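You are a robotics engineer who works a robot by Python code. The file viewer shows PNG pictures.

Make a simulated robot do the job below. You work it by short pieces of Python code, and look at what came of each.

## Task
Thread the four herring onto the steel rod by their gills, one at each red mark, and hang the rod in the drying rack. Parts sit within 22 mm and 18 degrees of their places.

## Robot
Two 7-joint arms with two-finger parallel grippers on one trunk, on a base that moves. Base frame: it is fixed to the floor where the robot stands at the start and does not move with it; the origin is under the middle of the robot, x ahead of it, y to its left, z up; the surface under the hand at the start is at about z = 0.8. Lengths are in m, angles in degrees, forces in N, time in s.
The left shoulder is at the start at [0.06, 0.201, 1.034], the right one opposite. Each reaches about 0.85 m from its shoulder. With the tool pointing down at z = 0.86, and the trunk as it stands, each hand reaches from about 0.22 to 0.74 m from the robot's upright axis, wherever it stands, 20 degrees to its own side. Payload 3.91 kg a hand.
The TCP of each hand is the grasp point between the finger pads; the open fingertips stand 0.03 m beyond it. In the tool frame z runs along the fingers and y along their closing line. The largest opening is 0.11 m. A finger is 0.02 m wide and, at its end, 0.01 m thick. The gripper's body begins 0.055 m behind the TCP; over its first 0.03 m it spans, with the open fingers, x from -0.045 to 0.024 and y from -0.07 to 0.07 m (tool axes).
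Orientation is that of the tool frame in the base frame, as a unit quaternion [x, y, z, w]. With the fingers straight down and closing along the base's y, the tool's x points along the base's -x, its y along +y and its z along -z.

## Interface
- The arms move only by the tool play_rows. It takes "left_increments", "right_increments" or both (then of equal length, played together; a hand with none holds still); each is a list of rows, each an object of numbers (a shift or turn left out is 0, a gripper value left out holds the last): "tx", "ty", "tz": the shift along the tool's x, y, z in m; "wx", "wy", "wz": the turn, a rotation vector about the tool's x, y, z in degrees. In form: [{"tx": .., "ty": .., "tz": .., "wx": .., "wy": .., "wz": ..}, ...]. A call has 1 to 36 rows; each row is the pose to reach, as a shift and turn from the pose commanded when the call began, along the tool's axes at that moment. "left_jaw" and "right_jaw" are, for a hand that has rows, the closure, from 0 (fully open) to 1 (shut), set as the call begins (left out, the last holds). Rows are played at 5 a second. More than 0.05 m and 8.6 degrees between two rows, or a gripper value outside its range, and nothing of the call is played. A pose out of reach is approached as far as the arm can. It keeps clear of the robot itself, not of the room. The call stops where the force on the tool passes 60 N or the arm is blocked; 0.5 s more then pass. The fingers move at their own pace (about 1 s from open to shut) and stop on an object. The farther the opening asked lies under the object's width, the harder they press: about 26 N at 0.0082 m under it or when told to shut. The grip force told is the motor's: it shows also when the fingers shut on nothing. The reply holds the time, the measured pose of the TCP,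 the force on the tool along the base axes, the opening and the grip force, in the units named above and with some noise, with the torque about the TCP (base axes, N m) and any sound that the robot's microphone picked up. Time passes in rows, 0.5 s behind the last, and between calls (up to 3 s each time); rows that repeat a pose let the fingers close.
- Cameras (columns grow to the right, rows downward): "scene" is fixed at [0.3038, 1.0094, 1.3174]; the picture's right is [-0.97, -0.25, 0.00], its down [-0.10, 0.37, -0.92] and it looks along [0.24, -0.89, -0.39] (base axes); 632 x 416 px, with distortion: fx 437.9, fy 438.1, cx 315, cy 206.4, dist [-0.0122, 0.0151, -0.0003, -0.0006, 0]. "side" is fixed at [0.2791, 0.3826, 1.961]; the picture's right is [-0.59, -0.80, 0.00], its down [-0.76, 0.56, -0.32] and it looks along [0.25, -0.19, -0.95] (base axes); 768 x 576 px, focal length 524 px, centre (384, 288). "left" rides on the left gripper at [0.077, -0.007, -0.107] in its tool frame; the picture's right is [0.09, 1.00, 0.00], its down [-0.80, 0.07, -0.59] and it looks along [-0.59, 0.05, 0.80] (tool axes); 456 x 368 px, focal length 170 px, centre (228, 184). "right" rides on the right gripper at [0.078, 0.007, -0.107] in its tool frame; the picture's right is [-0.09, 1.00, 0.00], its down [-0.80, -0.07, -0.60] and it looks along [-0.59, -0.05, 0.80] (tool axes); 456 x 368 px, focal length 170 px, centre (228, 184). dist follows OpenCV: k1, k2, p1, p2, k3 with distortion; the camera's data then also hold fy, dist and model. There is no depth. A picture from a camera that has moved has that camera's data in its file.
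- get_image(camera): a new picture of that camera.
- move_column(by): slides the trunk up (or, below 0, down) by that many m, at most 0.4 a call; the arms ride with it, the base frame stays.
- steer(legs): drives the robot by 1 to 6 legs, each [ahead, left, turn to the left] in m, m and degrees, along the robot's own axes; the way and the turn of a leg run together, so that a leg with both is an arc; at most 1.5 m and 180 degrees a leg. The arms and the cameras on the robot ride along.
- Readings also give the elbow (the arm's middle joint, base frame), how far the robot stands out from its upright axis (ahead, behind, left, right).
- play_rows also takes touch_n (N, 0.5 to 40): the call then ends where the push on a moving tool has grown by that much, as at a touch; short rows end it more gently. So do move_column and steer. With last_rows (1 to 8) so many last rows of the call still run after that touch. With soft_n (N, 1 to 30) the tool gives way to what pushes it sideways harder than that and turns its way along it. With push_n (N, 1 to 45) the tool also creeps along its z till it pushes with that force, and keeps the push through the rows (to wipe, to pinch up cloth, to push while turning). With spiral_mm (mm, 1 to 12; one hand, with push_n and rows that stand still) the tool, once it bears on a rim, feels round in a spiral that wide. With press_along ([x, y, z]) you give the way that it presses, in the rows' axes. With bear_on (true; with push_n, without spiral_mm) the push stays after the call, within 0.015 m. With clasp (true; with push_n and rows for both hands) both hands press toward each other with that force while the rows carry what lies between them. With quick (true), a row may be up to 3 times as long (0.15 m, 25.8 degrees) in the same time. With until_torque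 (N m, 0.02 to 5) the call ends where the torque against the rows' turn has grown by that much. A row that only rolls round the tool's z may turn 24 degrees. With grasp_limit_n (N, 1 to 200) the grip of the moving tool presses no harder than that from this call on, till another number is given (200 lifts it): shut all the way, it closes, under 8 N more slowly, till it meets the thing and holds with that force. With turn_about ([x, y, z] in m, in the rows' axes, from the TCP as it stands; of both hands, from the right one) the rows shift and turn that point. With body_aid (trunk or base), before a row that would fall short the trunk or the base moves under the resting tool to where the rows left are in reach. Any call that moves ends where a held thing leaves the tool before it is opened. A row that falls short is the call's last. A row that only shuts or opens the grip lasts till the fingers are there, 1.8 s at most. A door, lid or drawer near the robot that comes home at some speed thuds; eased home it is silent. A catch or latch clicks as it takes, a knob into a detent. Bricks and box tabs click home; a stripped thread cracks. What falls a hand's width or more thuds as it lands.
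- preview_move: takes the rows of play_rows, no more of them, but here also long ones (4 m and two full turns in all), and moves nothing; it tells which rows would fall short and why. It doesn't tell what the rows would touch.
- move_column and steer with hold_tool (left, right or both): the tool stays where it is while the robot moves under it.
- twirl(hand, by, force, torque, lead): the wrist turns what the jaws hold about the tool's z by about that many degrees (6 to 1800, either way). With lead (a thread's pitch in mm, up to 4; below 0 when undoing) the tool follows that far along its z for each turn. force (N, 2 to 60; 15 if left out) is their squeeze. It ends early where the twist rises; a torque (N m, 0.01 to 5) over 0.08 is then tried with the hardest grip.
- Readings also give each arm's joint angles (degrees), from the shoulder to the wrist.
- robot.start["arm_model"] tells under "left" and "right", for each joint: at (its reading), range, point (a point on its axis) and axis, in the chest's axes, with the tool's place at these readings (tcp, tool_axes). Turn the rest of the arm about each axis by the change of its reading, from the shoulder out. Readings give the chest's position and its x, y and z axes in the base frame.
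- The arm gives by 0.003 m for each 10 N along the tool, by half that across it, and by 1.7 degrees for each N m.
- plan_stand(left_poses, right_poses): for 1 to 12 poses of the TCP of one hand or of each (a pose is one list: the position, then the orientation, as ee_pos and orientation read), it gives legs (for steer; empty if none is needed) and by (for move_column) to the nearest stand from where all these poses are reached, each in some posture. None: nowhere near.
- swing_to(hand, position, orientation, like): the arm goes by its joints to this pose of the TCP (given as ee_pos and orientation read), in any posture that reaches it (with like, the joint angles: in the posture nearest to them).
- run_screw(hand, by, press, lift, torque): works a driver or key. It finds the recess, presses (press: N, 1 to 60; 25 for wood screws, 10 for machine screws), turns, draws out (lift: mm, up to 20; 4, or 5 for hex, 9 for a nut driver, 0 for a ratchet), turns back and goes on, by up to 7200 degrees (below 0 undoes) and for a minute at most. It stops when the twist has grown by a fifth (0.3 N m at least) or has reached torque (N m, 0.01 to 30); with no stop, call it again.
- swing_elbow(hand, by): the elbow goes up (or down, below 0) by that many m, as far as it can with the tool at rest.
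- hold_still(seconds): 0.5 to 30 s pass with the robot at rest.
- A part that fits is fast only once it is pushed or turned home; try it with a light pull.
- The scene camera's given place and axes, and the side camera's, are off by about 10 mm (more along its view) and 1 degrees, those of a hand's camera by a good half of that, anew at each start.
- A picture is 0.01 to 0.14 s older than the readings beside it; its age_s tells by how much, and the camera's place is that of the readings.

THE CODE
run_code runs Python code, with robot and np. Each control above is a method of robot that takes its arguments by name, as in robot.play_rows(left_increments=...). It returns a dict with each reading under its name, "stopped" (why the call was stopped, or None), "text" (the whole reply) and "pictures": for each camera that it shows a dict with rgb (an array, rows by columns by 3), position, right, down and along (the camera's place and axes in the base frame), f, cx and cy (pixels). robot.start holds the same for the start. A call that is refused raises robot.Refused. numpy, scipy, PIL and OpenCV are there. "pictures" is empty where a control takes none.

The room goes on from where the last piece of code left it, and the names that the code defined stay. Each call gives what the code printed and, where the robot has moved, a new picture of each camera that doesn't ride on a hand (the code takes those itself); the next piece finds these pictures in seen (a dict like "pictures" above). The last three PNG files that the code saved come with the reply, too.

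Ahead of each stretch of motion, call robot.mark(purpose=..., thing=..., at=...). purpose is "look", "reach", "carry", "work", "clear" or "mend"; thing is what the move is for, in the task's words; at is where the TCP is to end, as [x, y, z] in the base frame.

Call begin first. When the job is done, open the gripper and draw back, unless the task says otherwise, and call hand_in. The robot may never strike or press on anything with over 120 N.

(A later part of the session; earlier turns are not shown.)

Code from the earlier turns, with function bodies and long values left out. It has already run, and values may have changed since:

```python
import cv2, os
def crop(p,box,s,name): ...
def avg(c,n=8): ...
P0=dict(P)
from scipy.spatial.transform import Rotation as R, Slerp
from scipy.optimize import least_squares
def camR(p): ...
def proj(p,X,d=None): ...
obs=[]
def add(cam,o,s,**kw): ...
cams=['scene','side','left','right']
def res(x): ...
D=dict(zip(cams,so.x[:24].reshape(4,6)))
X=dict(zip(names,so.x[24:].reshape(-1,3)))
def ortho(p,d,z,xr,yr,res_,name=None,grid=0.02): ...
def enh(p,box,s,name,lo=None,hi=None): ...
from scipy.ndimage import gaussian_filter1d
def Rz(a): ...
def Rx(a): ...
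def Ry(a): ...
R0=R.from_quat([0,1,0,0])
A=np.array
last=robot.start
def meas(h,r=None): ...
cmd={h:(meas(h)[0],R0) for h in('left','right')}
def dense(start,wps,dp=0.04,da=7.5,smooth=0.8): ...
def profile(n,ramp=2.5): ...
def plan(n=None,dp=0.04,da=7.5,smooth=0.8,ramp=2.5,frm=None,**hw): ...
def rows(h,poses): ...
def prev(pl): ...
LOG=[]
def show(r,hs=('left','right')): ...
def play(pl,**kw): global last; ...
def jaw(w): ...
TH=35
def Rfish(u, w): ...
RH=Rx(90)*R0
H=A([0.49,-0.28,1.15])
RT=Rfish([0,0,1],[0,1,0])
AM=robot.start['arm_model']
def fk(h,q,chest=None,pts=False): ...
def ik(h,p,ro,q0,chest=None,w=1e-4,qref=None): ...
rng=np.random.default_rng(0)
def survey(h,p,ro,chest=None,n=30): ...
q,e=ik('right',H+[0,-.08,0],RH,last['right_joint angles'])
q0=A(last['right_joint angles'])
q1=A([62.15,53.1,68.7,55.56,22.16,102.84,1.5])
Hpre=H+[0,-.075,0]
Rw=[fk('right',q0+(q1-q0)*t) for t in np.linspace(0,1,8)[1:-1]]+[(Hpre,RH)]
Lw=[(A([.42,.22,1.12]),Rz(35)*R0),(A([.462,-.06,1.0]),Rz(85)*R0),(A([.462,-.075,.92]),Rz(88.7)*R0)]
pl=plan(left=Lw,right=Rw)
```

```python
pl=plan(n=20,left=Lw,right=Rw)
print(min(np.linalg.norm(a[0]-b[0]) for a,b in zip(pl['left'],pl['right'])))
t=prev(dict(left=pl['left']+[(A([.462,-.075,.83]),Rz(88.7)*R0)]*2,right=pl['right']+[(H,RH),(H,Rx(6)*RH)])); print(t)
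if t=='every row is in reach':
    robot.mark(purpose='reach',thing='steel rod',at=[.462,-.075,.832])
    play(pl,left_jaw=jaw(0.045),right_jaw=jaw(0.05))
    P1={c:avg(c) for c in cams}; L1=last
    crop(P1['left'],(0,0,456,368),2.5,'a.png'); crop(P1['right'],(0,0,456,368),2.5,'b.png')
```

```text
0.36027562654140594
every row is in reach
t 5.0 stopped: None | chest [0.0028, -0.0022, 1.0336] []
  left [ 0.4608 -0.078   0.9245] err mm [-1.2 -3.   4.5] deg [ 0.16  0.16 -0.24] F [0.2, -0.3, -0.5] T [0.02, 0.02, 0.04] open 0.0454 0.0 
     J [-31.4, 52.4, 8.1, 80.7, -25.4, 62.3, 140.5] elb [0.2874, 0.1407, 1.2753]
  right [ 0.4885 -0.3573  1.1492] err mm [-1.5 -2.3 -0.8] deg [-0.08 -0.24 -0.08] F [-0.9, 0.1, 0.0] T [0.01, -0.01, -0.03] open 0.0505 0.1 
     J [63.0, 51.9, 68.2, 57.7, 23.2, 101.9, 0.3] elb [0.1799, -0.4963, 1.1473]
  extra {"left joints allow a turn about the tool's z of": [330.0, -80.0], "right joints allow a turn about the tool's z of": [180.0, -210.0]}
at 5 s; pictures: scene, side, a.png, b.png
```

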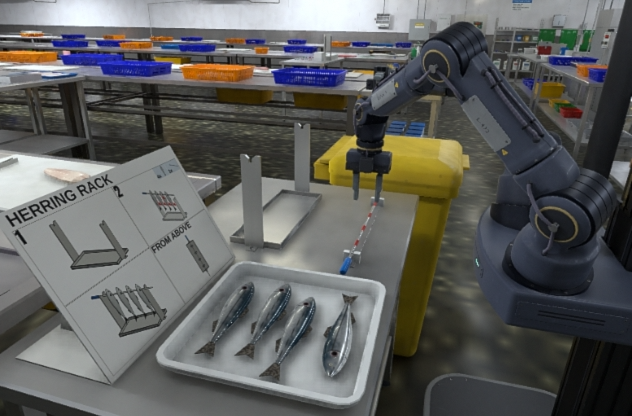

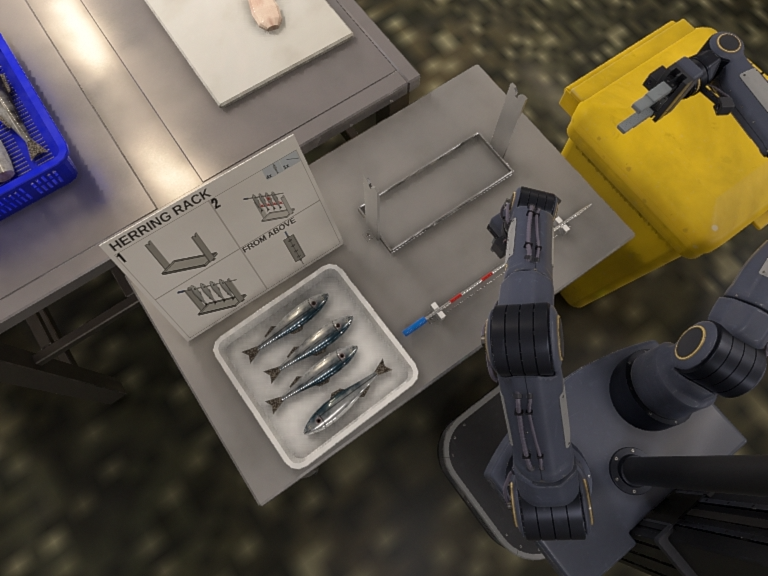

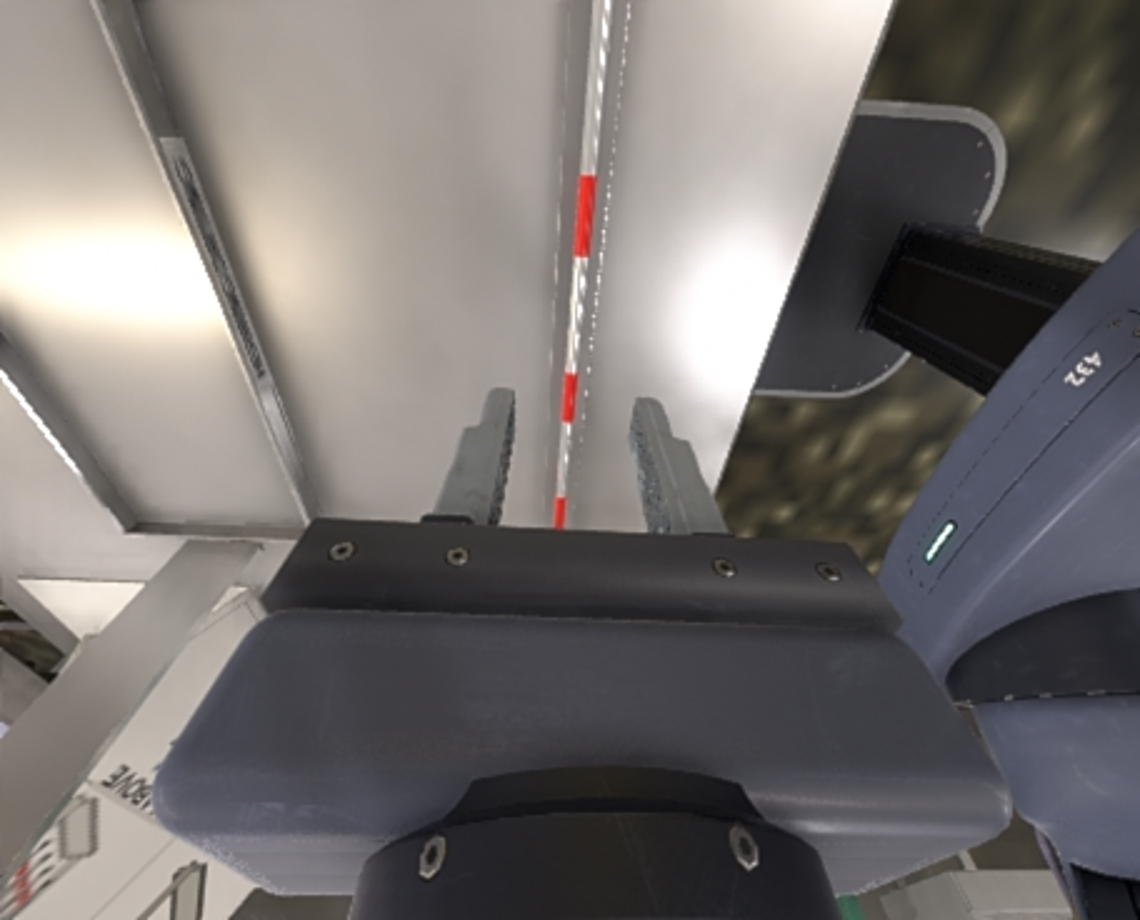

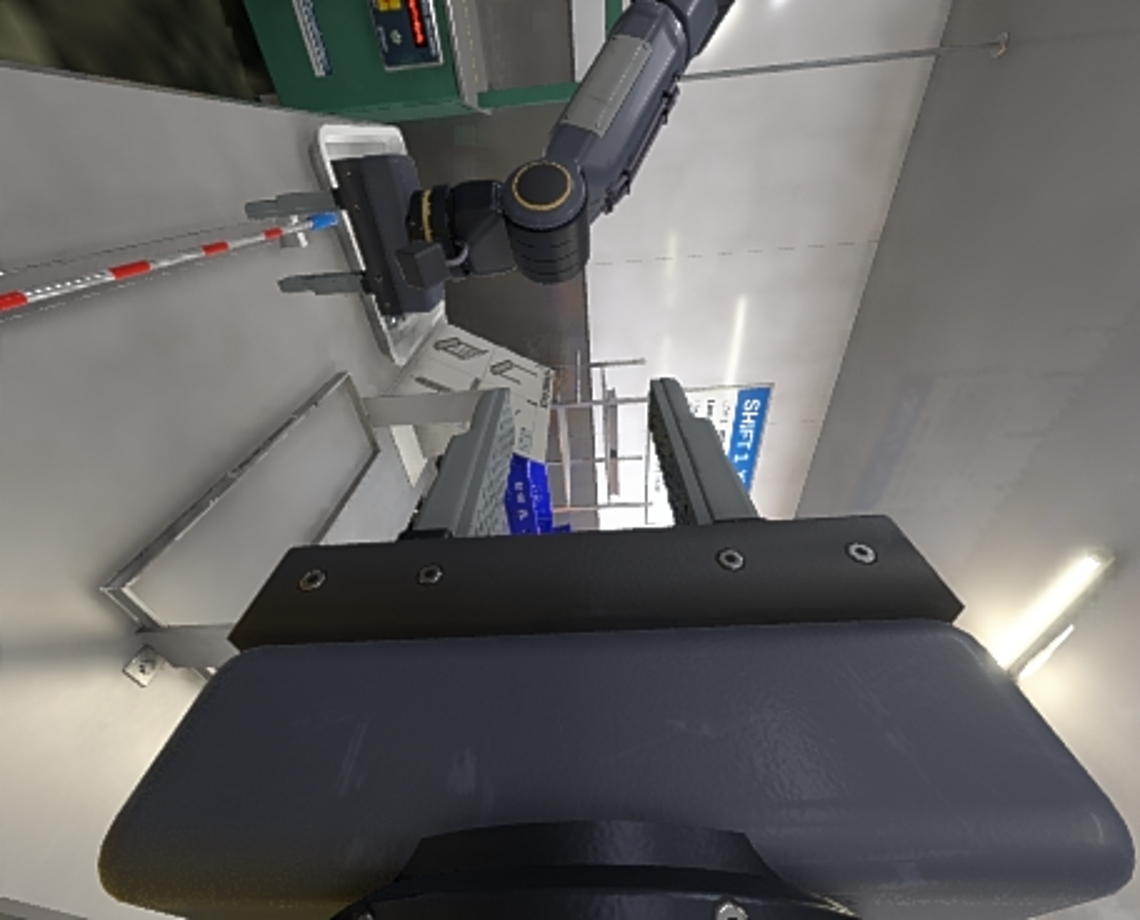

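```python
for i in range(3):
    p=robot.get_image(camera='left')['pictures']['left']; print(p['position'],p['along'])
for h in ('left','right'):
  for PP_,rr in((P0,robot.start),(P1,L1)):
    p,q=meas(h,rr); print(h,q.inv().apply(PP_[h]['position']-p),np.degrees((q.inv()*R.from_matrix(camR(PP_[h]))).as_rotvec()))
  print(fk(h,last[h+'_joint angles'],robot.start['chest position'])[0])
print(last['text'])
enh(P1['left'],(170,50,300,220),7,'a.png',0,255)
enh(P1['right'],(0,60,170,280),6,'b.png',0,255)
enh(P1['side'],(540,60,700,260),6,'c.png',0,255)
```

```text
[ 0.4665 -0.1562  1.0299] [-0.0387  0.5959 -0.8021]
[ 0.4665 -0.1562  1.0299] [-0.0387  0.5959 -0.8021]
[ 0.4665 -0.1562  1.0299] [-0.0387  0.5959 -0.8021]
left [ 0.0761 -0.0084 -0.1065] [-29.5026 -26.8692  81.8129]
left [ 0.0777 -0.0075 -0.1056] [-29.4506 -26.9926  81.7604]
[ 0.4588 -0.0765  0.9254]
right [ 0.0789  0.0083 -0.1081] [-27.6245 -30.1733  91.4204]
right [ 0.0775  0.0079 -0.1064] [-27.6303 -30.0925  91.4839]
[ 0.4859 -0.3556  1.1516]
clock: 5.0
left_ee_pos: [0.4608, -0.078, 0.9245]
left_orientation: [-0.698, 0.717, 0.002, 0.0]
left_contact_force: [0.2, -0.3, -0.5]
left_wrist_torque: [0.02, 0.02, 0.04]
left_opening: 0.0454
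left_gripper_force: 0.0
left_joint angles: [-31.4, 52.4, 8.1, 80.7, -25.4, 62.3, 140.5]
left_elbow: [0.2874, 0.1407, 1.2753]
right_ee_pos: [0.4885, -0.3573, 1.1492]
right_orientation: [-0.001, 0.708, 0.707, 0.002]
right_contact_force: [-0.9, 0.1, 0.0]
right_wrist_torque: [0.01, -0.01, -0.03]
right_opening: 0.0505
right_gripper_force: 0.1
right_joint angles: [63.0, 51.9, 68.2, 57.7, 23.2, 101.9, 0.3]
right_elbow: [0.1799, -0.4963, 1.1473]
left joints allow a turn about the tool's z of: [330.0, -80.0]
right joints allow a turn about the tool's z of: [180.0, -210.0]
trunk travel left (down, up): [-0.478, 0.112]
robot x, y, heading: [-0.0021, -0.0019, 0.1]
stands out: [0.533, 0.287, 0.295, 0.603]
chest position: [0.0028, -0.0022, 1.0336]
chest axes: [[1.0, 0.0, -0.002], [0.0, 1.0, 0.0015], [0.002, -0.0015, 1.0]]
at 5 s; pictures: a.png, b.png, c.png
```

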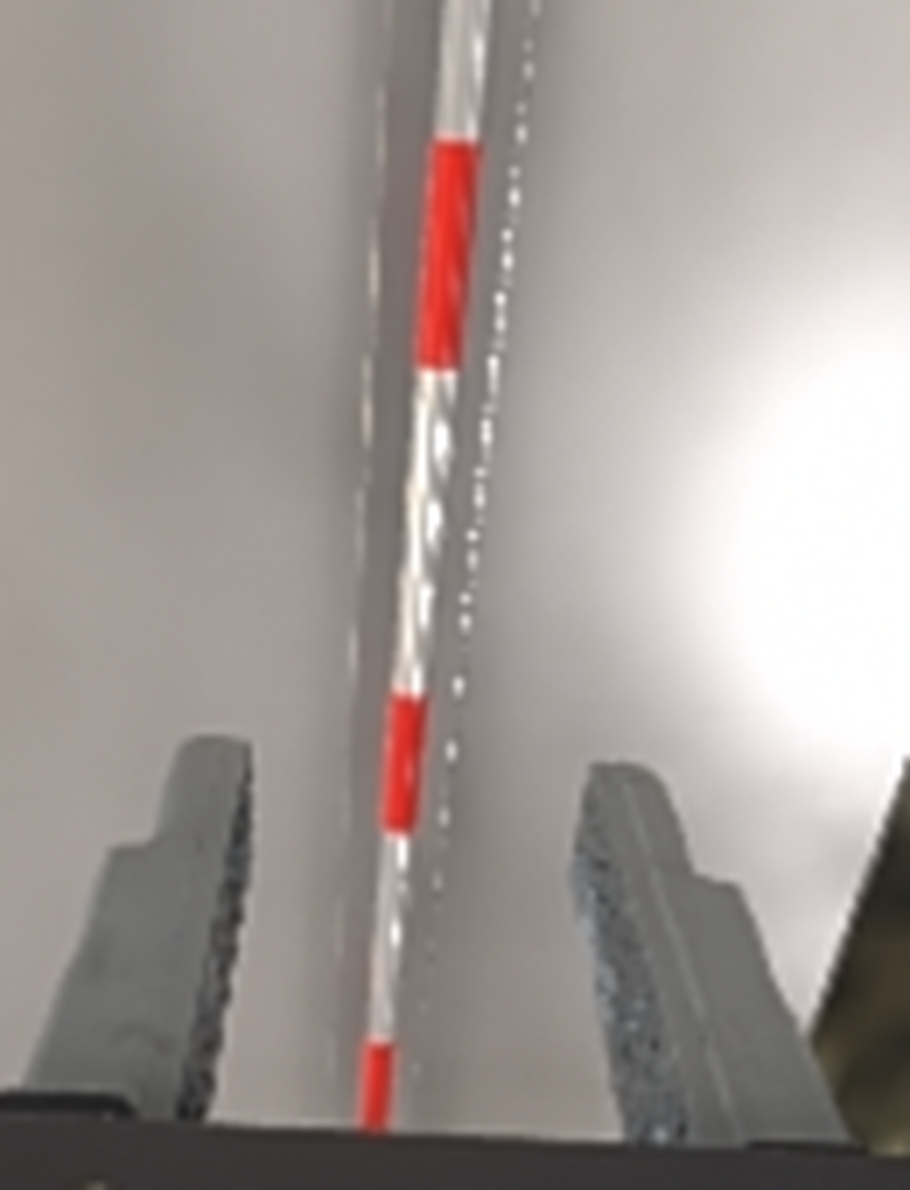

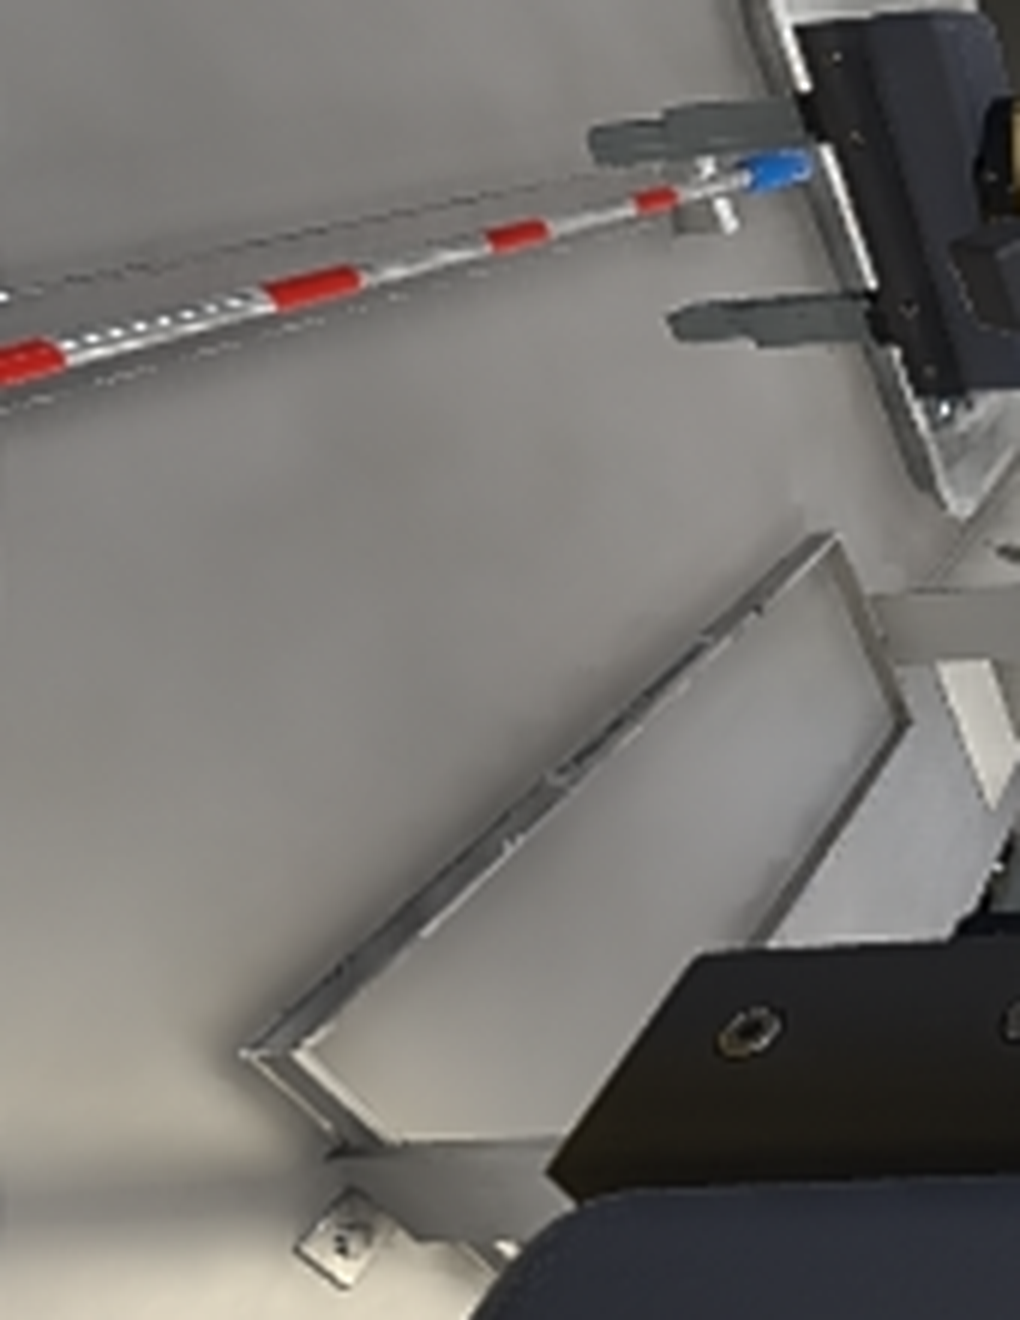

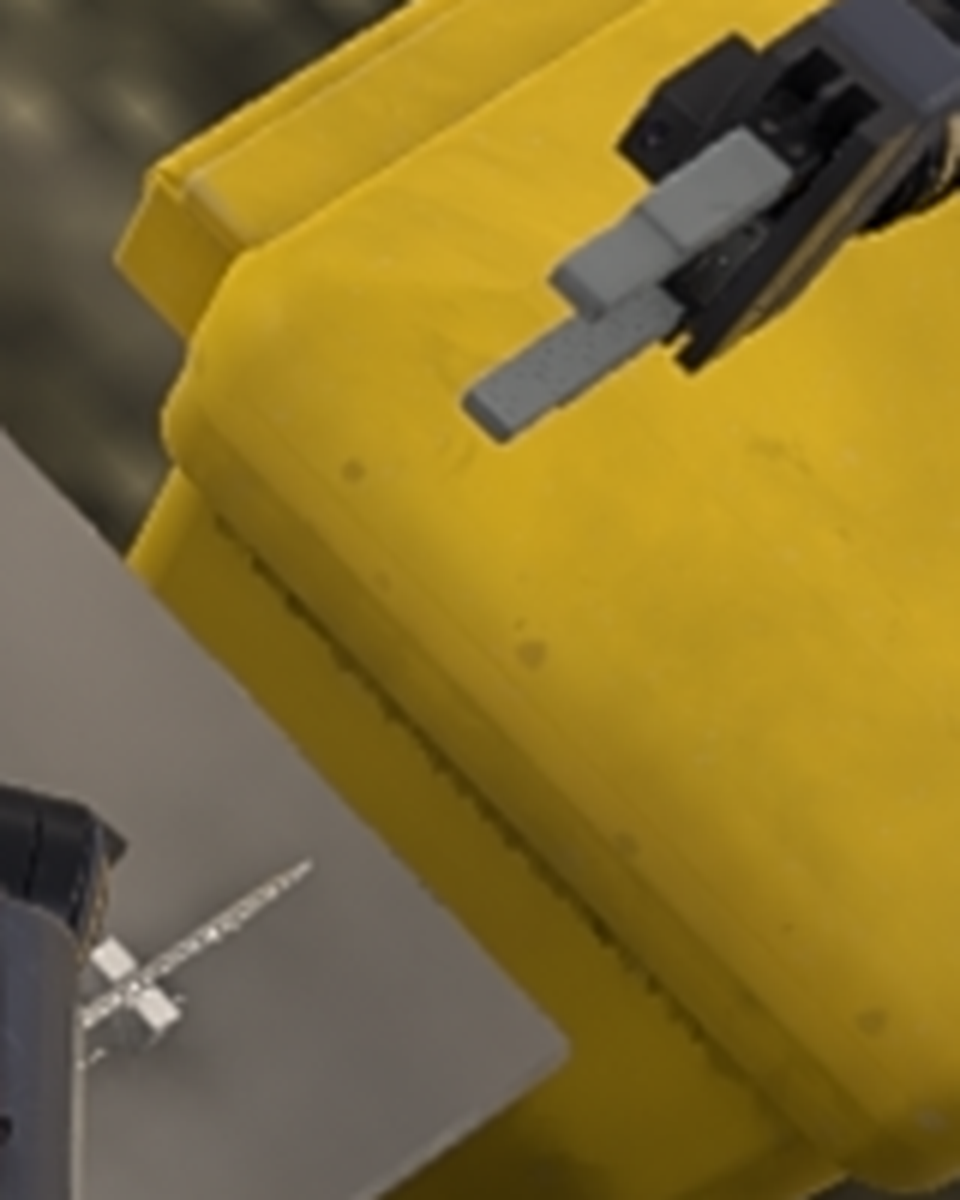

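```python
CH=A([0.0008,0.0005,1.0335])
HE={'left':(A([.077,-.0073,-.1067]),R.from_rotvec([-29.48,-26.93,81.79],degrees=True)),'right':(A([.078,.0073,-.1072]),R.from_rotvec([-27.63,-30.13,91.45],degrees=True))}
V={}
def toolpose(h,p,r):
    a,q=meas(h,r); qc=R.from_matrix(camR(p))*HE[h][1].inv()
    qq=R.concatenate([q,qc]).mean(); b=p['position']-qq.apply(HE[h][0])
    return (a+b)/2,qq
def reg(tag,PP_,r):
    T={h:toolpose(h,PP_[h],r) for h in('left','right')}
    V[tag]=dict(P=PP_,T=T,r=r)
reg(0,P0,robot.start); reg(1,P1,L1)
V[0]['T']={'left':(A([.2875,.3389,1.1609]),R0),'right':(A([.3742,-.0372,1.1504]),R0)}
OB=[(0,c,k,uv) for c,k,uv in obs if not(k=='tip' and c=='scene')]
def add(tag,cam,o,s,**kw):
    for k,v in kw.items(): OB.append((tag,cam,k,A(o)+A(v)/s))
TO=[] # tool-fixed points: tag,cam,hand,point,uv,sigma
def addt(tag,cam,h,pt,o,s,uv,sg=.7): TO.append((tag,cam,h,A(pt),A(o)+A(uv)/s,sg))
add(1,'left',(170,50),7,m3b=(456,141),m3a=(438,370),m2b=(407,695),m2a=(398,832),m1b=(380,1042))
add(1,'right',(0,60),6,m4a=(62,356),m3b=(270,297),m3a=(357,277),m2b=(490,242),m2a=(547,230),m1b=(638,205),m1a=(675,197),m1=(656,201),m2=(519,236),m3=(315,287),c2=(243,1053),c3=(833,535),c4=(912,720))
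add(0,'right',(90,90),6,m4b=(390,295),m4a=(461,291),m3b=(589,283),m3a=(660,279),m2b=(792,271),m2a=(864,267),m1b=(1000,259),m1a=(1073,255))
add(0,'side',(340,60),4,m1a=(442,966),m1b=(485,938),m2a=(567,880),m2b=(608,852),m3a=(689,795),m3b=(729,768))
add(0,'left',(0,120),7,m4b=(113,203),m4a=(194,209),m3b=(350,222),m3a=(432,228),m2b=(584,241),m2a=(663,247),m1b=(811,260),m1a=(888,267))
add(1,'side',(540,60),6,tip=(316,861),T2=(573,1050))
add(1,'left',(0,0),2.5,c4=(126,530))
addt(1,'side','right',(0,-.0252,.03),(540,60),6,(490,412)); addt(1,'side','right',(0,.035,.03),(540,60),6,(580,287))
addt(1,'left','left',(.009,-.0227,.03),(170,50),7,(248,738),1); addt(1,'left','left',(.009,.0227,.03),(170,50),7,(592,764),1)
addt(0,'left','left',(.009,-.055,.03),(0,0),2.5,(428,383),1); addt(0,'left','left',(.009,.055,.03),(170,120),9,(1053,370),1)
addt(0,'right','right',(.009,-.055,.03),(90,90),6,(487,409),1); addt(0,'right','right',(.009,.055,.03),(90,90),6,(1222,356),1)
addt(1,'right','left',(0,.0277,.03),(0,60),6,(590,143),1); addt(1,'right','left',(0,-.0277,.03),(0,60),6,(673,322),1)
addt(0,'scene','left',(0,.064,.03),(370,0),6,(445,1058))
SC={'left':A([(341,551),(457,556),(724,567),(827,571)])/2.5,'right':A([(313,580),(430,574),(731,559),(861,552)])/2.5}
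def camof(tag,c,T=None):
    p=V[tag]['P'][c]
    if c in HE:
        a,q=(T or V[tag].get('Tf') or V[tag]['T'])[c]; M=(q*HE[c][1]).as_matrix()
        p=dict(p,position=a+q.apply(HE[c][0]),right=M[:,0],down=M[:,1],along=M[:,2])
    return p
def toolcam(c): return camof(0,c,{c:(np.zeros(3),R.identity())})
def bundle():
    global D,X
    names=sorted({o[2] for o in OB}); tags=sorted({o[0] for o in OB}|{o[0] for o in TO})
    nt=len(tags)*12
    grp={}
    for t,c,k,uv in OB: grp.setdefault((t,c),[]).append((names.index(k),uv))
    def un(x):
        D=dict(zip(cams,x[:24].reshape(4,6))); sc=x[24:28]; e=x[28:28+nt].reshape(-1,2,6)
        T={t:{h:(V[t]['T'][h][0]+e[i,j,:3],R.from_rotvec(e[i,j,3:])*V[t]['T'][h][1]) for j,h in enumerate(('left','right'))} for i,t in enumerate(tags)}
        return D,sc,e,T,x[28+nt:].reshape(-1,3)
    def res(x):
        D,sc,e,T,Xa=un(x); r=[]
        for (t,c),l in grp.items(): r.append(((proj(camof(t,c,T[t]),Xa[[i for i,_ in l]],D[c])-A([u for _,u in l]))/.35).ravel())
        for t,c,h,pt,uv,sg in TO: r.append((proj(camof(t,c,T[t]),T[t][h][0]+T[t][h][1].apply(pt),D[c])-uv)/sg)
        S=A([[sc[0],y,sc[1]] for y in(-sc[2],-sc[3],sc[3],sc[2])])
        for c in HE: r.append(((proj(toolcam(c),S,D[c])-SC[c])/.5).ravel())
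        for c in cams: r.append(D[c]/((1 if c in('scene','side') else .6)*A([.007,.007,.012,.014,.014,.014])))
        r.append((e/A([.0008]*3+[.002]*3)).ravel())
        return np.concatenate(r)
    x0=np.r_[np.concatenate([D[c] for c in cams]),[.024,-.06,.045,.025],np.zeros(nt),np.concatenate([X.get(k,A([.46,0,.82])) for k in names])]
    so=least_squares(res,x0,loss='soft_l1',x_scale=.001,max_nfev=40)
    D,sc,e,T,Xa=un(so.x); X=dict(zip(names,Xa))
    for t in tags: V[t]['Tf']=T[t]
    for c in cams: print(c,D[c])
    print('screws',sc,'cost',so.cost)
    print('big',[(t,c,k,np.round(d,1).tolist()) for t,c,k,uv in OB for d in [proj(camof(t,c),X[k],D[c])-uv] if np.abs(d).max()>.8])
    print('tool',[(t,c,np.round(proj(camof(t,c),T[t][h][0]+T[t][h][1].apply(pt),D[c])-uv,1).tolist()) for t,c,h,pt,uv,sg in TO])
bundle()
for k in X: print(k,X[k])
print(V[1]['Tf']['left'][0],V[1]['Tf']['right'][0])
```

```text
scene [-0.0062 -0.0064  0.004  -0.0047 -0.0067 -0.018 ]
side [-0.0003  0.0048  0.0017 -0.0036 -0.0044  0.003 ]
left [-0.0028 -0.001  -0.0096 -0.0016  0.0088  0.0166]
right [-0.003   0.0008  0.0004 -0.0015 -0.0057 -0.004 ]
screws [ 0.0185 -0.059   0.0477  0.0262] cost 841.477569862301
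big [(0, 'side', 'he', [-0.3, 1.0]), (0, 'side', 'c2', [0.0, 0.8]), (0, 'right', 'he', [-1.1, -0.0]), (0, 'left', 'c2', [-0.3, -1.3]), (0, 'scene', 'c2', [0.1, 1.0]), (1, 'left', 'm3a', [-0.2, -2.6]), (1, 'right', 'm4a', [40.7, -6.8]), (1, 'right', 'm3a', [-1.9, 0.1]), (1, 'right', 'c2', [0.8, 1.9]), (0, 'right', 'm4b', [57.7, -4.5]), (0, 'right', 'm4a', [35.4, -1.7]), (0, 'left', 'm4b', [53.0, 4.4]), (0, 'left', 'm4a', [42.3, 2.1])]
tool [(1, 'side', [1.9, -3.7]), (1, 'side', [1.7, -3.6]), (1, 'left', [0.6, -0.2]), (1, 'left', [-0.5, -0.8]), (0, 'left', [-0.4, -0.2]), (0, 'left', [0.3, -0.6]), (0, 'right', [-0.7, 0.2]), (0, 'right', [0.5, -0.4]), (1, 'right', [3.5, 0.7]), (1, 'right', [2.4, -0.1]), (0, 'scene', [1.9, -1.1])]
T1 [ 0.9503 -0.4232  0.7903]
T2 [ 0.3347 -0.4082  0.7868]
T3 [0.36   0.6481 0.7856]
c1 [ 0.774  -0.2756  0.8061]
c2 [ 0.6378 -0.2776  0.8011]
c3 [0.6447 0.0973 0.8094]
c4 [0.7808 0.0944 0.8092]
g1 [0.6439 0.3171 0.8231]
g2 [0.5693 0.3024 0.8225]
g3 [0.5083 0.3341 0.823 ]
g4 [0.4245 0.4526 0.8243]
he [0.4659 0.1968 0.8217]
hs [0.4643 0.1371 0.8229]
m1 [0.4621 0.0522 0.8219]
m1a [0.4627 0.0674 0.8219]
m1b [0.4614 0.037  0.8227]
m2 [ 0.4601 -0.0376  0.8214]
m2a [ 0.4602 -0.022   0.8223]
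m2b [ 0.4597 -0.0529  0.8217]
m3 [ 0.4581 -0.1277  0.821 ]
m3a [ 0.4583 -0.1138  0.8194]
m3b [ 0.4576 -0.1432  0.8213]
m4 [ 0.4561 -0.2182  0.8191]
m4a [ 0.4685 -0.1109  0.7959]
m4b [ 0.4494 -0.0754  0.8388]
n1 [0.6476 0.2773 0.8116]
n2 [0.5695 0.2627 0.8123]
n3 [0.5082 0.2942 0.8127]
n4 [0.4212 0.4925 0.8137]
nL [0.7133 0.1009 1.0176]
nR [ 0.7039 -0.2817  1.0132]
ta1 [0.6493 0.5062 0.8127]
ta2 [0.5844 0.4914 0.8125]
ta3 [0.5275 0.5228 0.8132]
ta4 [0.4519 0.2656 0.813 ]
tb1 [0.6162 0.5043 0.8133]
tb2 [0.5516 0.491  0.8132]
tb3 [0.4951 0.5232 0.8137]
tb4 [0.4198 0.2643 0.8124]
tip [ 0.4541 -0.3715  0.8084]
[ 0.461  -0.07    0.9232] [ 0.4887 -0.3524  1.1483]
at 5 s; pictures: none, as the robot has not moved
```

```python
X['m4a']=X['m4']+[0,.015,0]; X['m4b']=X['m4']-[0,.015,0]
_ls=least_squares
def least_squares(f,x0,**k):
    if k.get('loss')=='soft_l1':
        x0=_ls(f,x0,x_scale=.001,max_nfev=15).x
    return _ls(f,x0,**k)
bundle()
for k in X: print(k,X[k])
for t in V: print([ (V[t]['Tf'][h][0]-V[t]['T'][h][0]) for h in HE])
```

```text
scene [-0.0015 -0.0073  0.0109  0.0008 -0.0083 -0.0195]
side [ 0.0048 -0.0045 -0.0002 -0.0068 -0.0019 -0.0006]
left [-0.0032 -0.0004 -0.0129 -0.0001  0.0087  0.0141]
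right [-0.0032  0.0012 -0.0024 -0.0034 -0.0038 -0.007 ]
screws [ 0.0174 -0.0596  0.0496  0.0273] cost 80.62450494704066
big [(0, 'side', 'he', [-0.4, 1.0]), (0, 'side', 'c3', [0.2, -0.8]), (0, 'side', 'c4', [-0.1, -0.8]), (0, 'right', 'he', [-0.8, -0.0]), (0, 'left', 'c2', [-0.1, -1.4]), (0, 'scene', 'c2', [0.1, 1.3]), (1, 'right', 'c2', [1.5, 2.8]), (1, 'side', 'T2', [-1.3, -0.5])]
tool [(1, 'side', [0.1, -0.7]), (1, 'side', [-0.1, -0.2]), (1, 'left', [1.5, -0.0]), (1, 'left', [-0.6, -0.6]), (0, 'left', [1.2, -0.1]), (0, 'left', [-0.5, -0.3]), (0, 'right', [0.2, -0.3]), (0, 'right', [-0.8, -0.3]), (1, 'right', [2.7, 0.5]), (1, 'right', [1.7, -0.2]), (0, 'scene', [0.6, -0.2])]
T1 [ 0.9464 -0.4269  0.7995]
T2 [ 0.3355 -0.4155  0.7944]
T3 [0.3576 0.6386 0.7877]
c1 [ 0.7722 -0.2824  0.8131]
c2 [ 0.638  -0.2872  0.8057]
c3 [0.6441 0.0877 0.8126]
c4 [0.7802 0.085  0.8125]
g1 [0.6425 0.3079 0.8257]
g2 [0.5681 0.293  0.825 ]
g3 [0.5071 0.3246 0.8254]
g4 [0.423  0.4431 0.8262]
he [0.465  0.187  0.8248]
hs [0.4637 0.127  0.8255]
m1 [0.4618 0.0419 0.825 ]
m1a [0.4624 0.0571 0.8248]
m1b [0.461  0.0267 0.8257]
m2 [ 0.4599 -0.0479  0.8249]
m2a [ 0.46   -0.0324  0.8256]
m2b [ 0.4594 -0.0633  0.8251]
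m3 [ 0.4578 -0.138   0.825 ]
m3a [ 0.458  -0.1221  0.8254]
m3b [ 0.4574 -0.1535  0.8253]
m4 [ 0.456  -0.2279  0.8245]
m4a [ 0.4569 -0.2118  0.8254]
m4b [ 0.4566 -0.2447  0.823 ]
n1 [0.6457 0.2683 0.8158]
n2 [0.5684 0.2532 0.8149]
n3 [0.5071 0.2846 0.8151]
n4 [0.4196 0.4831 0.8156]
nL [0.7129 0.0922 1.0211]
nR [ 0.7037 -0.2887  1.0192]
ta1 [0.6473 0.4973 0.815 ]
ta2 [0.5826 0.4823 0.8147]
ta3 [0.5256 0.5136 0.8152]
ta4 [0.4509 0.2557 0.8154]
tb1 [0.6143 0.4954 0.8154]
tb2 [0.5499 0.4819 0.8153]
tb3 [0.4933 0.514  0.8156]
tb4 [0.4188 0.2543 0.8147]
tip [ 0.4506 -0.3686  0.8308]
[array([ 0.0003, -0.0003,  0.0001]), array([0.001 , 0.0016, 0.0002])]
[array([-0.0007, -0.0001, -0.0006]), array([-0.0004, -0.0002,  0.0001])]
at 5 s; pictures: none, as the robot has not moved
```

```python
OB[:]=[o for o in OB if o[:3]!=(1,'right','c2')]
bundle(); print(X['m2'],X['m3'],X['g3'],X['nL'],X['nR'])
cmd['left']=(cmd['left'][0]+[-.0012,-.0018,.0015],cmd['left'][1]); cmd['right']=(cmd['right'][0]+[-.0015,-.0008,.0005],cmd['right'][1])
G=A([.4592,-.078,.841]); RG=Rz(88.75)*R0
robot.mark(purpose='reach',thing='steel rod',at=G.tolist())
play(plan(dp=.025,left=[(G,RG)]))
def still(h,n=1): return {h:[cmd[h]]*n}
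play(still('left'),left_jaw=1)
P2={c:avg(c,4) for c in cams}; reg(2,P2,last)
crop(P2['left'],(0,0,456,368),2.5,'a.png')
```

```text
scene [-0.0011 -0.0059  0.0111  0.0034 -0.0089 -0.0171]
side [ 0.006  -0.0028 -0.0001 -0.0045 -0.003  -0.0001]
left [-0.0028 -0.001  -0.0129 -0.0032  0.0068  0.0141]
right [-0.0032  0.0006 -0.0025 -0.0069 -0.0038 -0.006 ]
screws [ 0.0182 -0.0599  0.0492  0.0271] cost 62.083746387211974
big [(0, 'side', 'he', [-0.4, 1.0]), (0, 'side', 'c3', [0.3, -0.9]), (0, 'side', 'c4', [-0.0, -0.9]), (1, 'side', 'T2', [-1.4, -0.4])]
tool [(1, 'side', [-0.0, -0.4]), (1, 'side', [-0.3, -0.0]), (1, 'left', [1.5, 0.1]), (1, 'left', [-0.6, -0.5]), (0, 'left', [1.2, -0.0]), (0, 'left', [-0.4, -0.3]), (0, 'right', [0.2, -0.2]), (0, 'right', [-0.8, -0.4]), (1, 'right', [2.3, 0.4]), (1, 'right', [1.4, -0.2]), (0, 'scene', [0.7, -0.3])]
[ 0.4604 -0.0481  0.826 ] [ 0.4582 -0.1381  0.8261] [0.5079 0.3241 0.826 ] [0.7128 0.0921 1.0228] [ 0.7032 -0.2878  1.0218]
t 6.7 stopped: None | chest [0.003, -0.0023, 1.0336] []
  left [ 0.4602 -0.0771  0.8411] err mm [1.  0.9 0.1] deg [ 0.25  0.24 -0.29] F [-0.1, -0.3, 0.0] T [-0.06, -0.06, -0.02] open 0.0454 0.1 
     J [-29.8, 60.2, 6.2, 83.6, -28.6, 51.6, 142.8] elb [0.3166, 0.1233, 1.2421]
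  right [ 0.4887 -0.3573  1.1491] err mm [ 0.2 -1.5 -1.4] deg [ 0.   -0.24 -0.08] F [0.5, 0.7, -0.1] T [-0.06, -0.03, 0.0] open 0.0505 0.0 
     J [63.3, 52.5, 69.7, 57.7, 22.0, 101.6, 1.0] elb [0.18, -0.5034, 1.1449]
  extra {"left joints allow a turn about the tool's z of": [340.0, -80.0]}
t 7.6 stopped: None | chest [0.003, -0.0023, 1.0336] []
  left [ 0.4599 -0.0764  0.8416] err mm [0.7 1.6 0.6] deg [-0.16  0.16 -0.21] F [-0.5, 0.3, 1.6] T [0.01, -0.01, 0.0] open 0.0064 26.1 
     J [-29.6, 60.1, 6.2, 83.7, -28.5, 51.4, 142.7] elb [0.3139, 0.1214, 1.2442]
  right [ 0.4887 -0.3573  1.1491] err mm [ 0.2 -1.5 -1.4] deg [ 0.   -0.24 -0.08] F [-0.2, 0.3, -0.1] T [0.02, -0.02, 0.0] open 0.0505 0.0 
     J [63.3, 52.5, 69.7, 57.7, 22.0, 101.6, 1.0] elb [0.18, -0.5034, 1.1449]
  extra {'left_mean force': [0.06, -0.19, 0.14], 'right_mean force': [0.08, 0.08, -0.12], "left joints allow a turn about the tool's z of": [340.0, -80.0]}
at 8 s; pictures: scene, side, a.png
```

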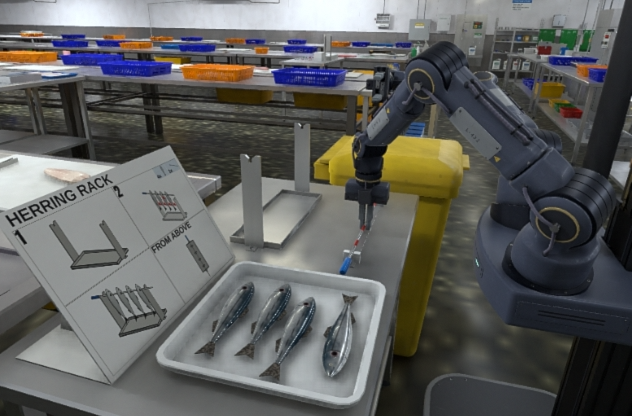

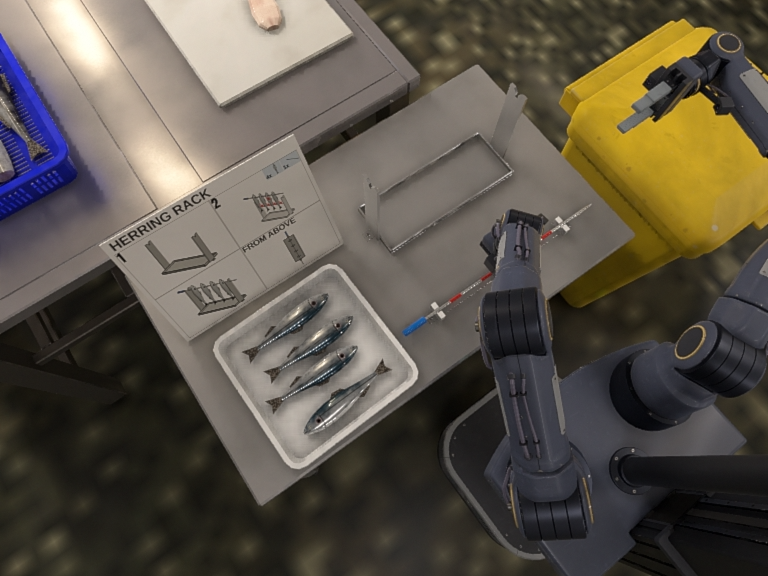

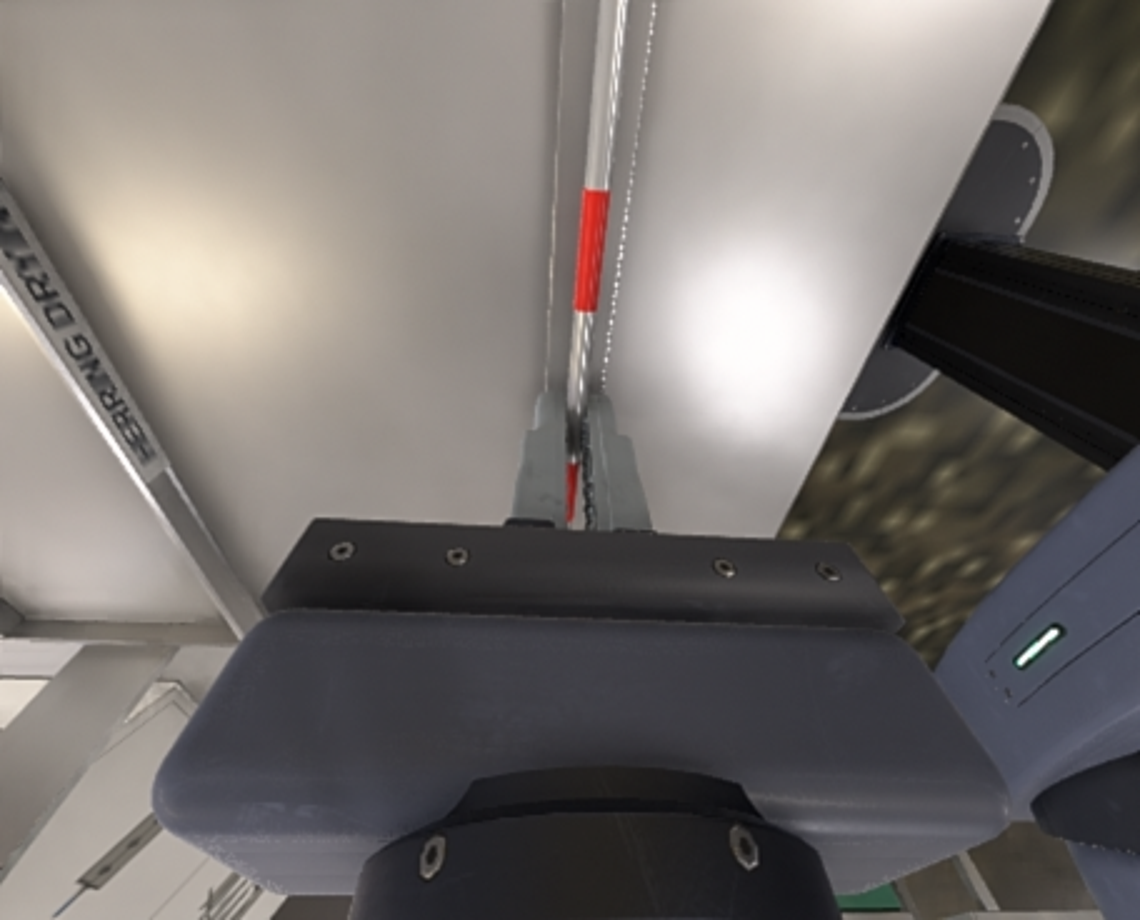

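```python
def segd(a,b,c,d,n=40):
    t=np.linspace(0,1,n)[:,None]; Pp=a+(b-a)*t; v=d-c
    s=np.clip((Pp-c)@v/(v@v),0,1)[:,None]; return np.linalg.norm(Pp-c-s*v,axis=1).min()
def track(h,poses,q=None):
    q=A(last[h+'_joint angles'] if q is None else q,float); o=[]
    for p,r in poses:
        q,e=ik(h,p,r,q); o.append((q,e,fk(h,q,None,True)[2]))
    return o
LH=A([.49,-.046,1.165])
pl=plan(dp=.035,da=7.5,smooth=1.0,left=[(G+[0,0,.06],RG),(A([.485,-.005,1.08]),Rz(78)*R0),(A([.505,.0,1.15]),Rz(40)*R0),(A([.505,-.02,1.165]),Rz(-35)*R0),(LH,Rz(-90)*R0)])
print(len(pl['left']))
tr=track('left',pl['left']); Rp=fk('right',last['right_joint angles'],None,True)
for (p,r),(q,e,J) in zip(pl['left'],tr):
    a=p+r.apply([.295,0,.015]); b=p+r.apply([-.265,0,.015])
    print(p.round(3),'ua %.3f fa %.3f rh %.3f post %.3f'%(segd(a,b,J[1],J[3]),segd(a,b,J[3],J[5]),segd(a,b,Rp[2][5],Rp[0]+[0,.03,0]),segd(a,b,A([.685,.092,1.045]),A([.74,.092,1.045]))),q.round(0))
print(prev({'left':pl['left'][-36:]}))
```

```text
33
[ 0.459 -0.078  0.848] ua 0.412 fa 0.220 rh 0.321 post 0.307 [-30.  60.   6.  84. -28.  52. 143.]
[ 0.46  -0.077  0.868] ua 0.404 fa 0.220 rh 0.301 post 0.293 [-30.  57.   7.  84. -28.  54. 142.]
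[ 0.461 -0.073  0.901] ua 0.392 fa 0.220 rh 0.269 post 0.270 [-30.  54.   8.  83. -27.  59. 140.]
[ 0.464 -0.064  0.933] ua 0.384 fa 0.220 rh 0.237 post 0.247 [-29.  50.   9.  82. -26.  63. 138.]
[ 0.468 -0.052  0.964] ua 0.379 fa 0.220 rh 0.208 post 0.224 [-28.  47.  10.  81. -25.  67. 134.]
[ 0.473 -0.039  0.995] ua 0.375 fa 0.220 rh 0.179 post 0.205 [-28.  44.  11.  79. -25.  72. 130.]
[ 0.477 -0.027  1.026] ua 0.371 fa 0.220 rh 0.152 post 0.190 [-27.  42.  12.  76. -24.  76. 126.]
[ 0.482 -0.016  1.055] ua 0.369 fa 0.220 rh 0.132 post 0.178 [-26.  40.  12.  73. -24.  81. 122.]
[ 0.486 -0.008  1.079] ua 0.369 fa 0.220 rh 0.126 post 0.166 [-26.  39.  13.  70. -24.  85. 116.]
[ 0.49  -0.004  1.096] ua 0.371 fa 0.220 rh 0.138 post 0.150 [-25.  39.  15.  67. -25.  88. 110.]
[ 0.494 -0.003  1.111] ua 0.372 fa 0.220 rh 0.162 post 0.132 [-25.  40.  16.  63. -26.  91. 102.]
[ 0.498 -0.002  1.124] ua 0.368 fa 0.220 rh 0.189 post 0.116 [-25.  40.  17.  60. -27.  94.  95.]
[ 0.501 -0.001  1.136] ua 0.360 fa 0.219 rh 0.217 post 0.104 [-24.  41.  19.  57. -28.  97.  87.]
[ 0.504 -0.001  1.146] ua 0.348 fa 0.217 rh 0.244 post 0.096 [-24.  42.  20.  54. -28.  99.  79.]
[ 0.505 -0.002  1.151] ua 0.334 fa 0.216 rh 0.268 post 0.092 [-24.  42.  21.  53. -29. 100.  72.]
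[ 0.505 -0.004  1.153] ua 0.316 fa 0.215 rh 0.288 post 0.093 [-24.  43.  23.  52. -30. 101.  65.]
[ 0.505 -0.006  1.154] ua 0.292 fa 0.214 rh 0.303 post 0.097 [-24.  43.  24.  51. -31. 101.  59.]
[ 0.505 -0.008  1.156] ua 0.262 fa 0.212 rh 0.313 post 0.111 [-24.  44.  25.  51. -32. 102.  52.]
[ 0.505 -0.01   1.157] ua 0.226 fa 0.210 rh 0.318 post 0.132 [-23.  44.  26.  50. -33. 103.  45.]
[ 0.505 -0.012  1.159] ua 0.190 fa 0.206 rh 0.317 post 0.153 [-23.  45.  28.  49. -34. 103.  38.]
[ 0.505 -0.014  1.16 ] ua 0.156 fa 0.199 rh 0.312 post 0.172 [-23.  45.  29.  49. -34. 104.  31.]
[ 0.505 -0.016  1.162] ua 0.125 fa 0.187 rh 0.302 post 0.189 [-23.  46.  30.  48. -35. 104.  24.]
[ 0.505 -0.018  1.163] ua 0.100 fa 0.166 rh 0.287 post 0.205 [-23.  46.  31.  47. -36. 105.  17.]
[ 0.504 -0.02   1.164] ua 0.085 fa 0.147 rh 0.267 post 0.219 [-23.  46.  32.  47. -37. 106.  11.]
[ 0.503 -0.023  1.165] ua 0.086 fa 0.136 rh 0.242 post 0.231 [-23.  47.  33.  47. -38. 106.   4.]
[ 0.501 -0.026  1.165] ua 0.100 fa 0.134 rh 0.213 post 0.240 [-23.  47.  35.  47. -39. 106.  -3.]
[ 0.5   -0.029  1.165] ua 0.121 fa 0.141 rh 0.180 post 0.245 [-23.  47.  36.  47. -39. 106.  -9.]
[ 0.498 -0.033  1.165] ua 0.145 fa 0.154 rh 0.146 post 0.247 [-23.  48.  37.  47. -40. 107. -16.]
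[ 0.496 -0.036  1.165] ua 0.170 fa 0.172 rh 0.109 post 0.246 [-23.  48.  38.  47. -41. 107. -22.]
[ 0.494 -0.04   1.165] ua 0.192 fa 0.185 rh 0.072 post 0.241 [-23.  48.  39.  47. -41. 107. -29.]
[ 0.492 -0.043  1.165] ua 0.214 fa 0.194 rh 0.037 post 0.231 [-23.  49.  40.  47. -42. 107. -35.]
[ 0.49  -0.045  1.165] ua 0.227 fa 0.197 rh 0.021 post 0.224 [-23.  49.  41.  47. -43. 107. -39.]
[ 0.49  -0.046  1.165] ua 0.231 fa 0.198 rh 0.018 post 0.221 [-23.  49.  41.  47. -43. 107. -40.]
every row is in reach
at 8 s; pictures: scene, side
```

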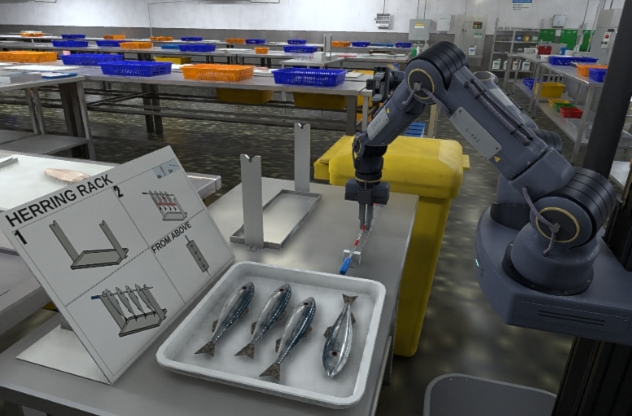

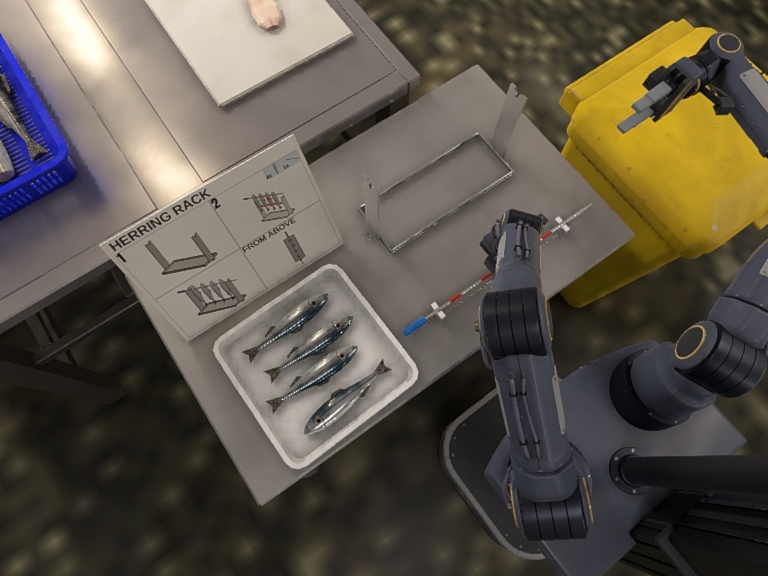

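```python
pl=plan(dp=.035,da=7.5,smooth=1.0,left=[(G+[0,0,.06],RG),(A([.49,-.03,1.08]),Rz(76)*R0),(A([.52,-.045,1.125]),Rz(42)*R0),(A([.53,-.07,1.13]),Rz(-35)*R0),(A([.50,-.046,1.16]),Rz(-76)*R0),(LH,Rz(-90)*R0)])
tr=track('left',pl['left']); o=[]
for (p,r),(q,e,J) in zip(pl['left'],tr):
    a=p+r.apply([.295,0,.015]); b=p+r.apply([-.265,0,.015])
    o.append((segd(a,b,J[1],J[3]),segd(a,b,J[3],J[5]),segd(a,b,Rp[2][5],Rp[0]+[0,.03,0]),segd(a,b,A([.685,.092,1.045]),A([.74,.092,1.045])),q[3]))
o=A(o); print(len(o),o.min(0),o[:15,2].min()); t=prev(pl); print(t)
if t=='every row is in reach' and o[:,0].min()>.105 and o[:,3].min()>.055:
    robot.mark(purpose='carry',thing='steel rod',at=LH.tolist())
    play(pl)
    P3={c:avg(c) for c in cams}; reg(3,P3,last)
    crop(P3['right'],(0,0,456,368),2.5,'a.png'); crop(P3['left'],(0,0,456,368),2.5,'b.png')
```

```text
32 [ 0.1034  0.139   0.0179  0.0624 37.5567] 0.12552775786703632
every row is in reach
at 8 s; pictures: scene, side
```

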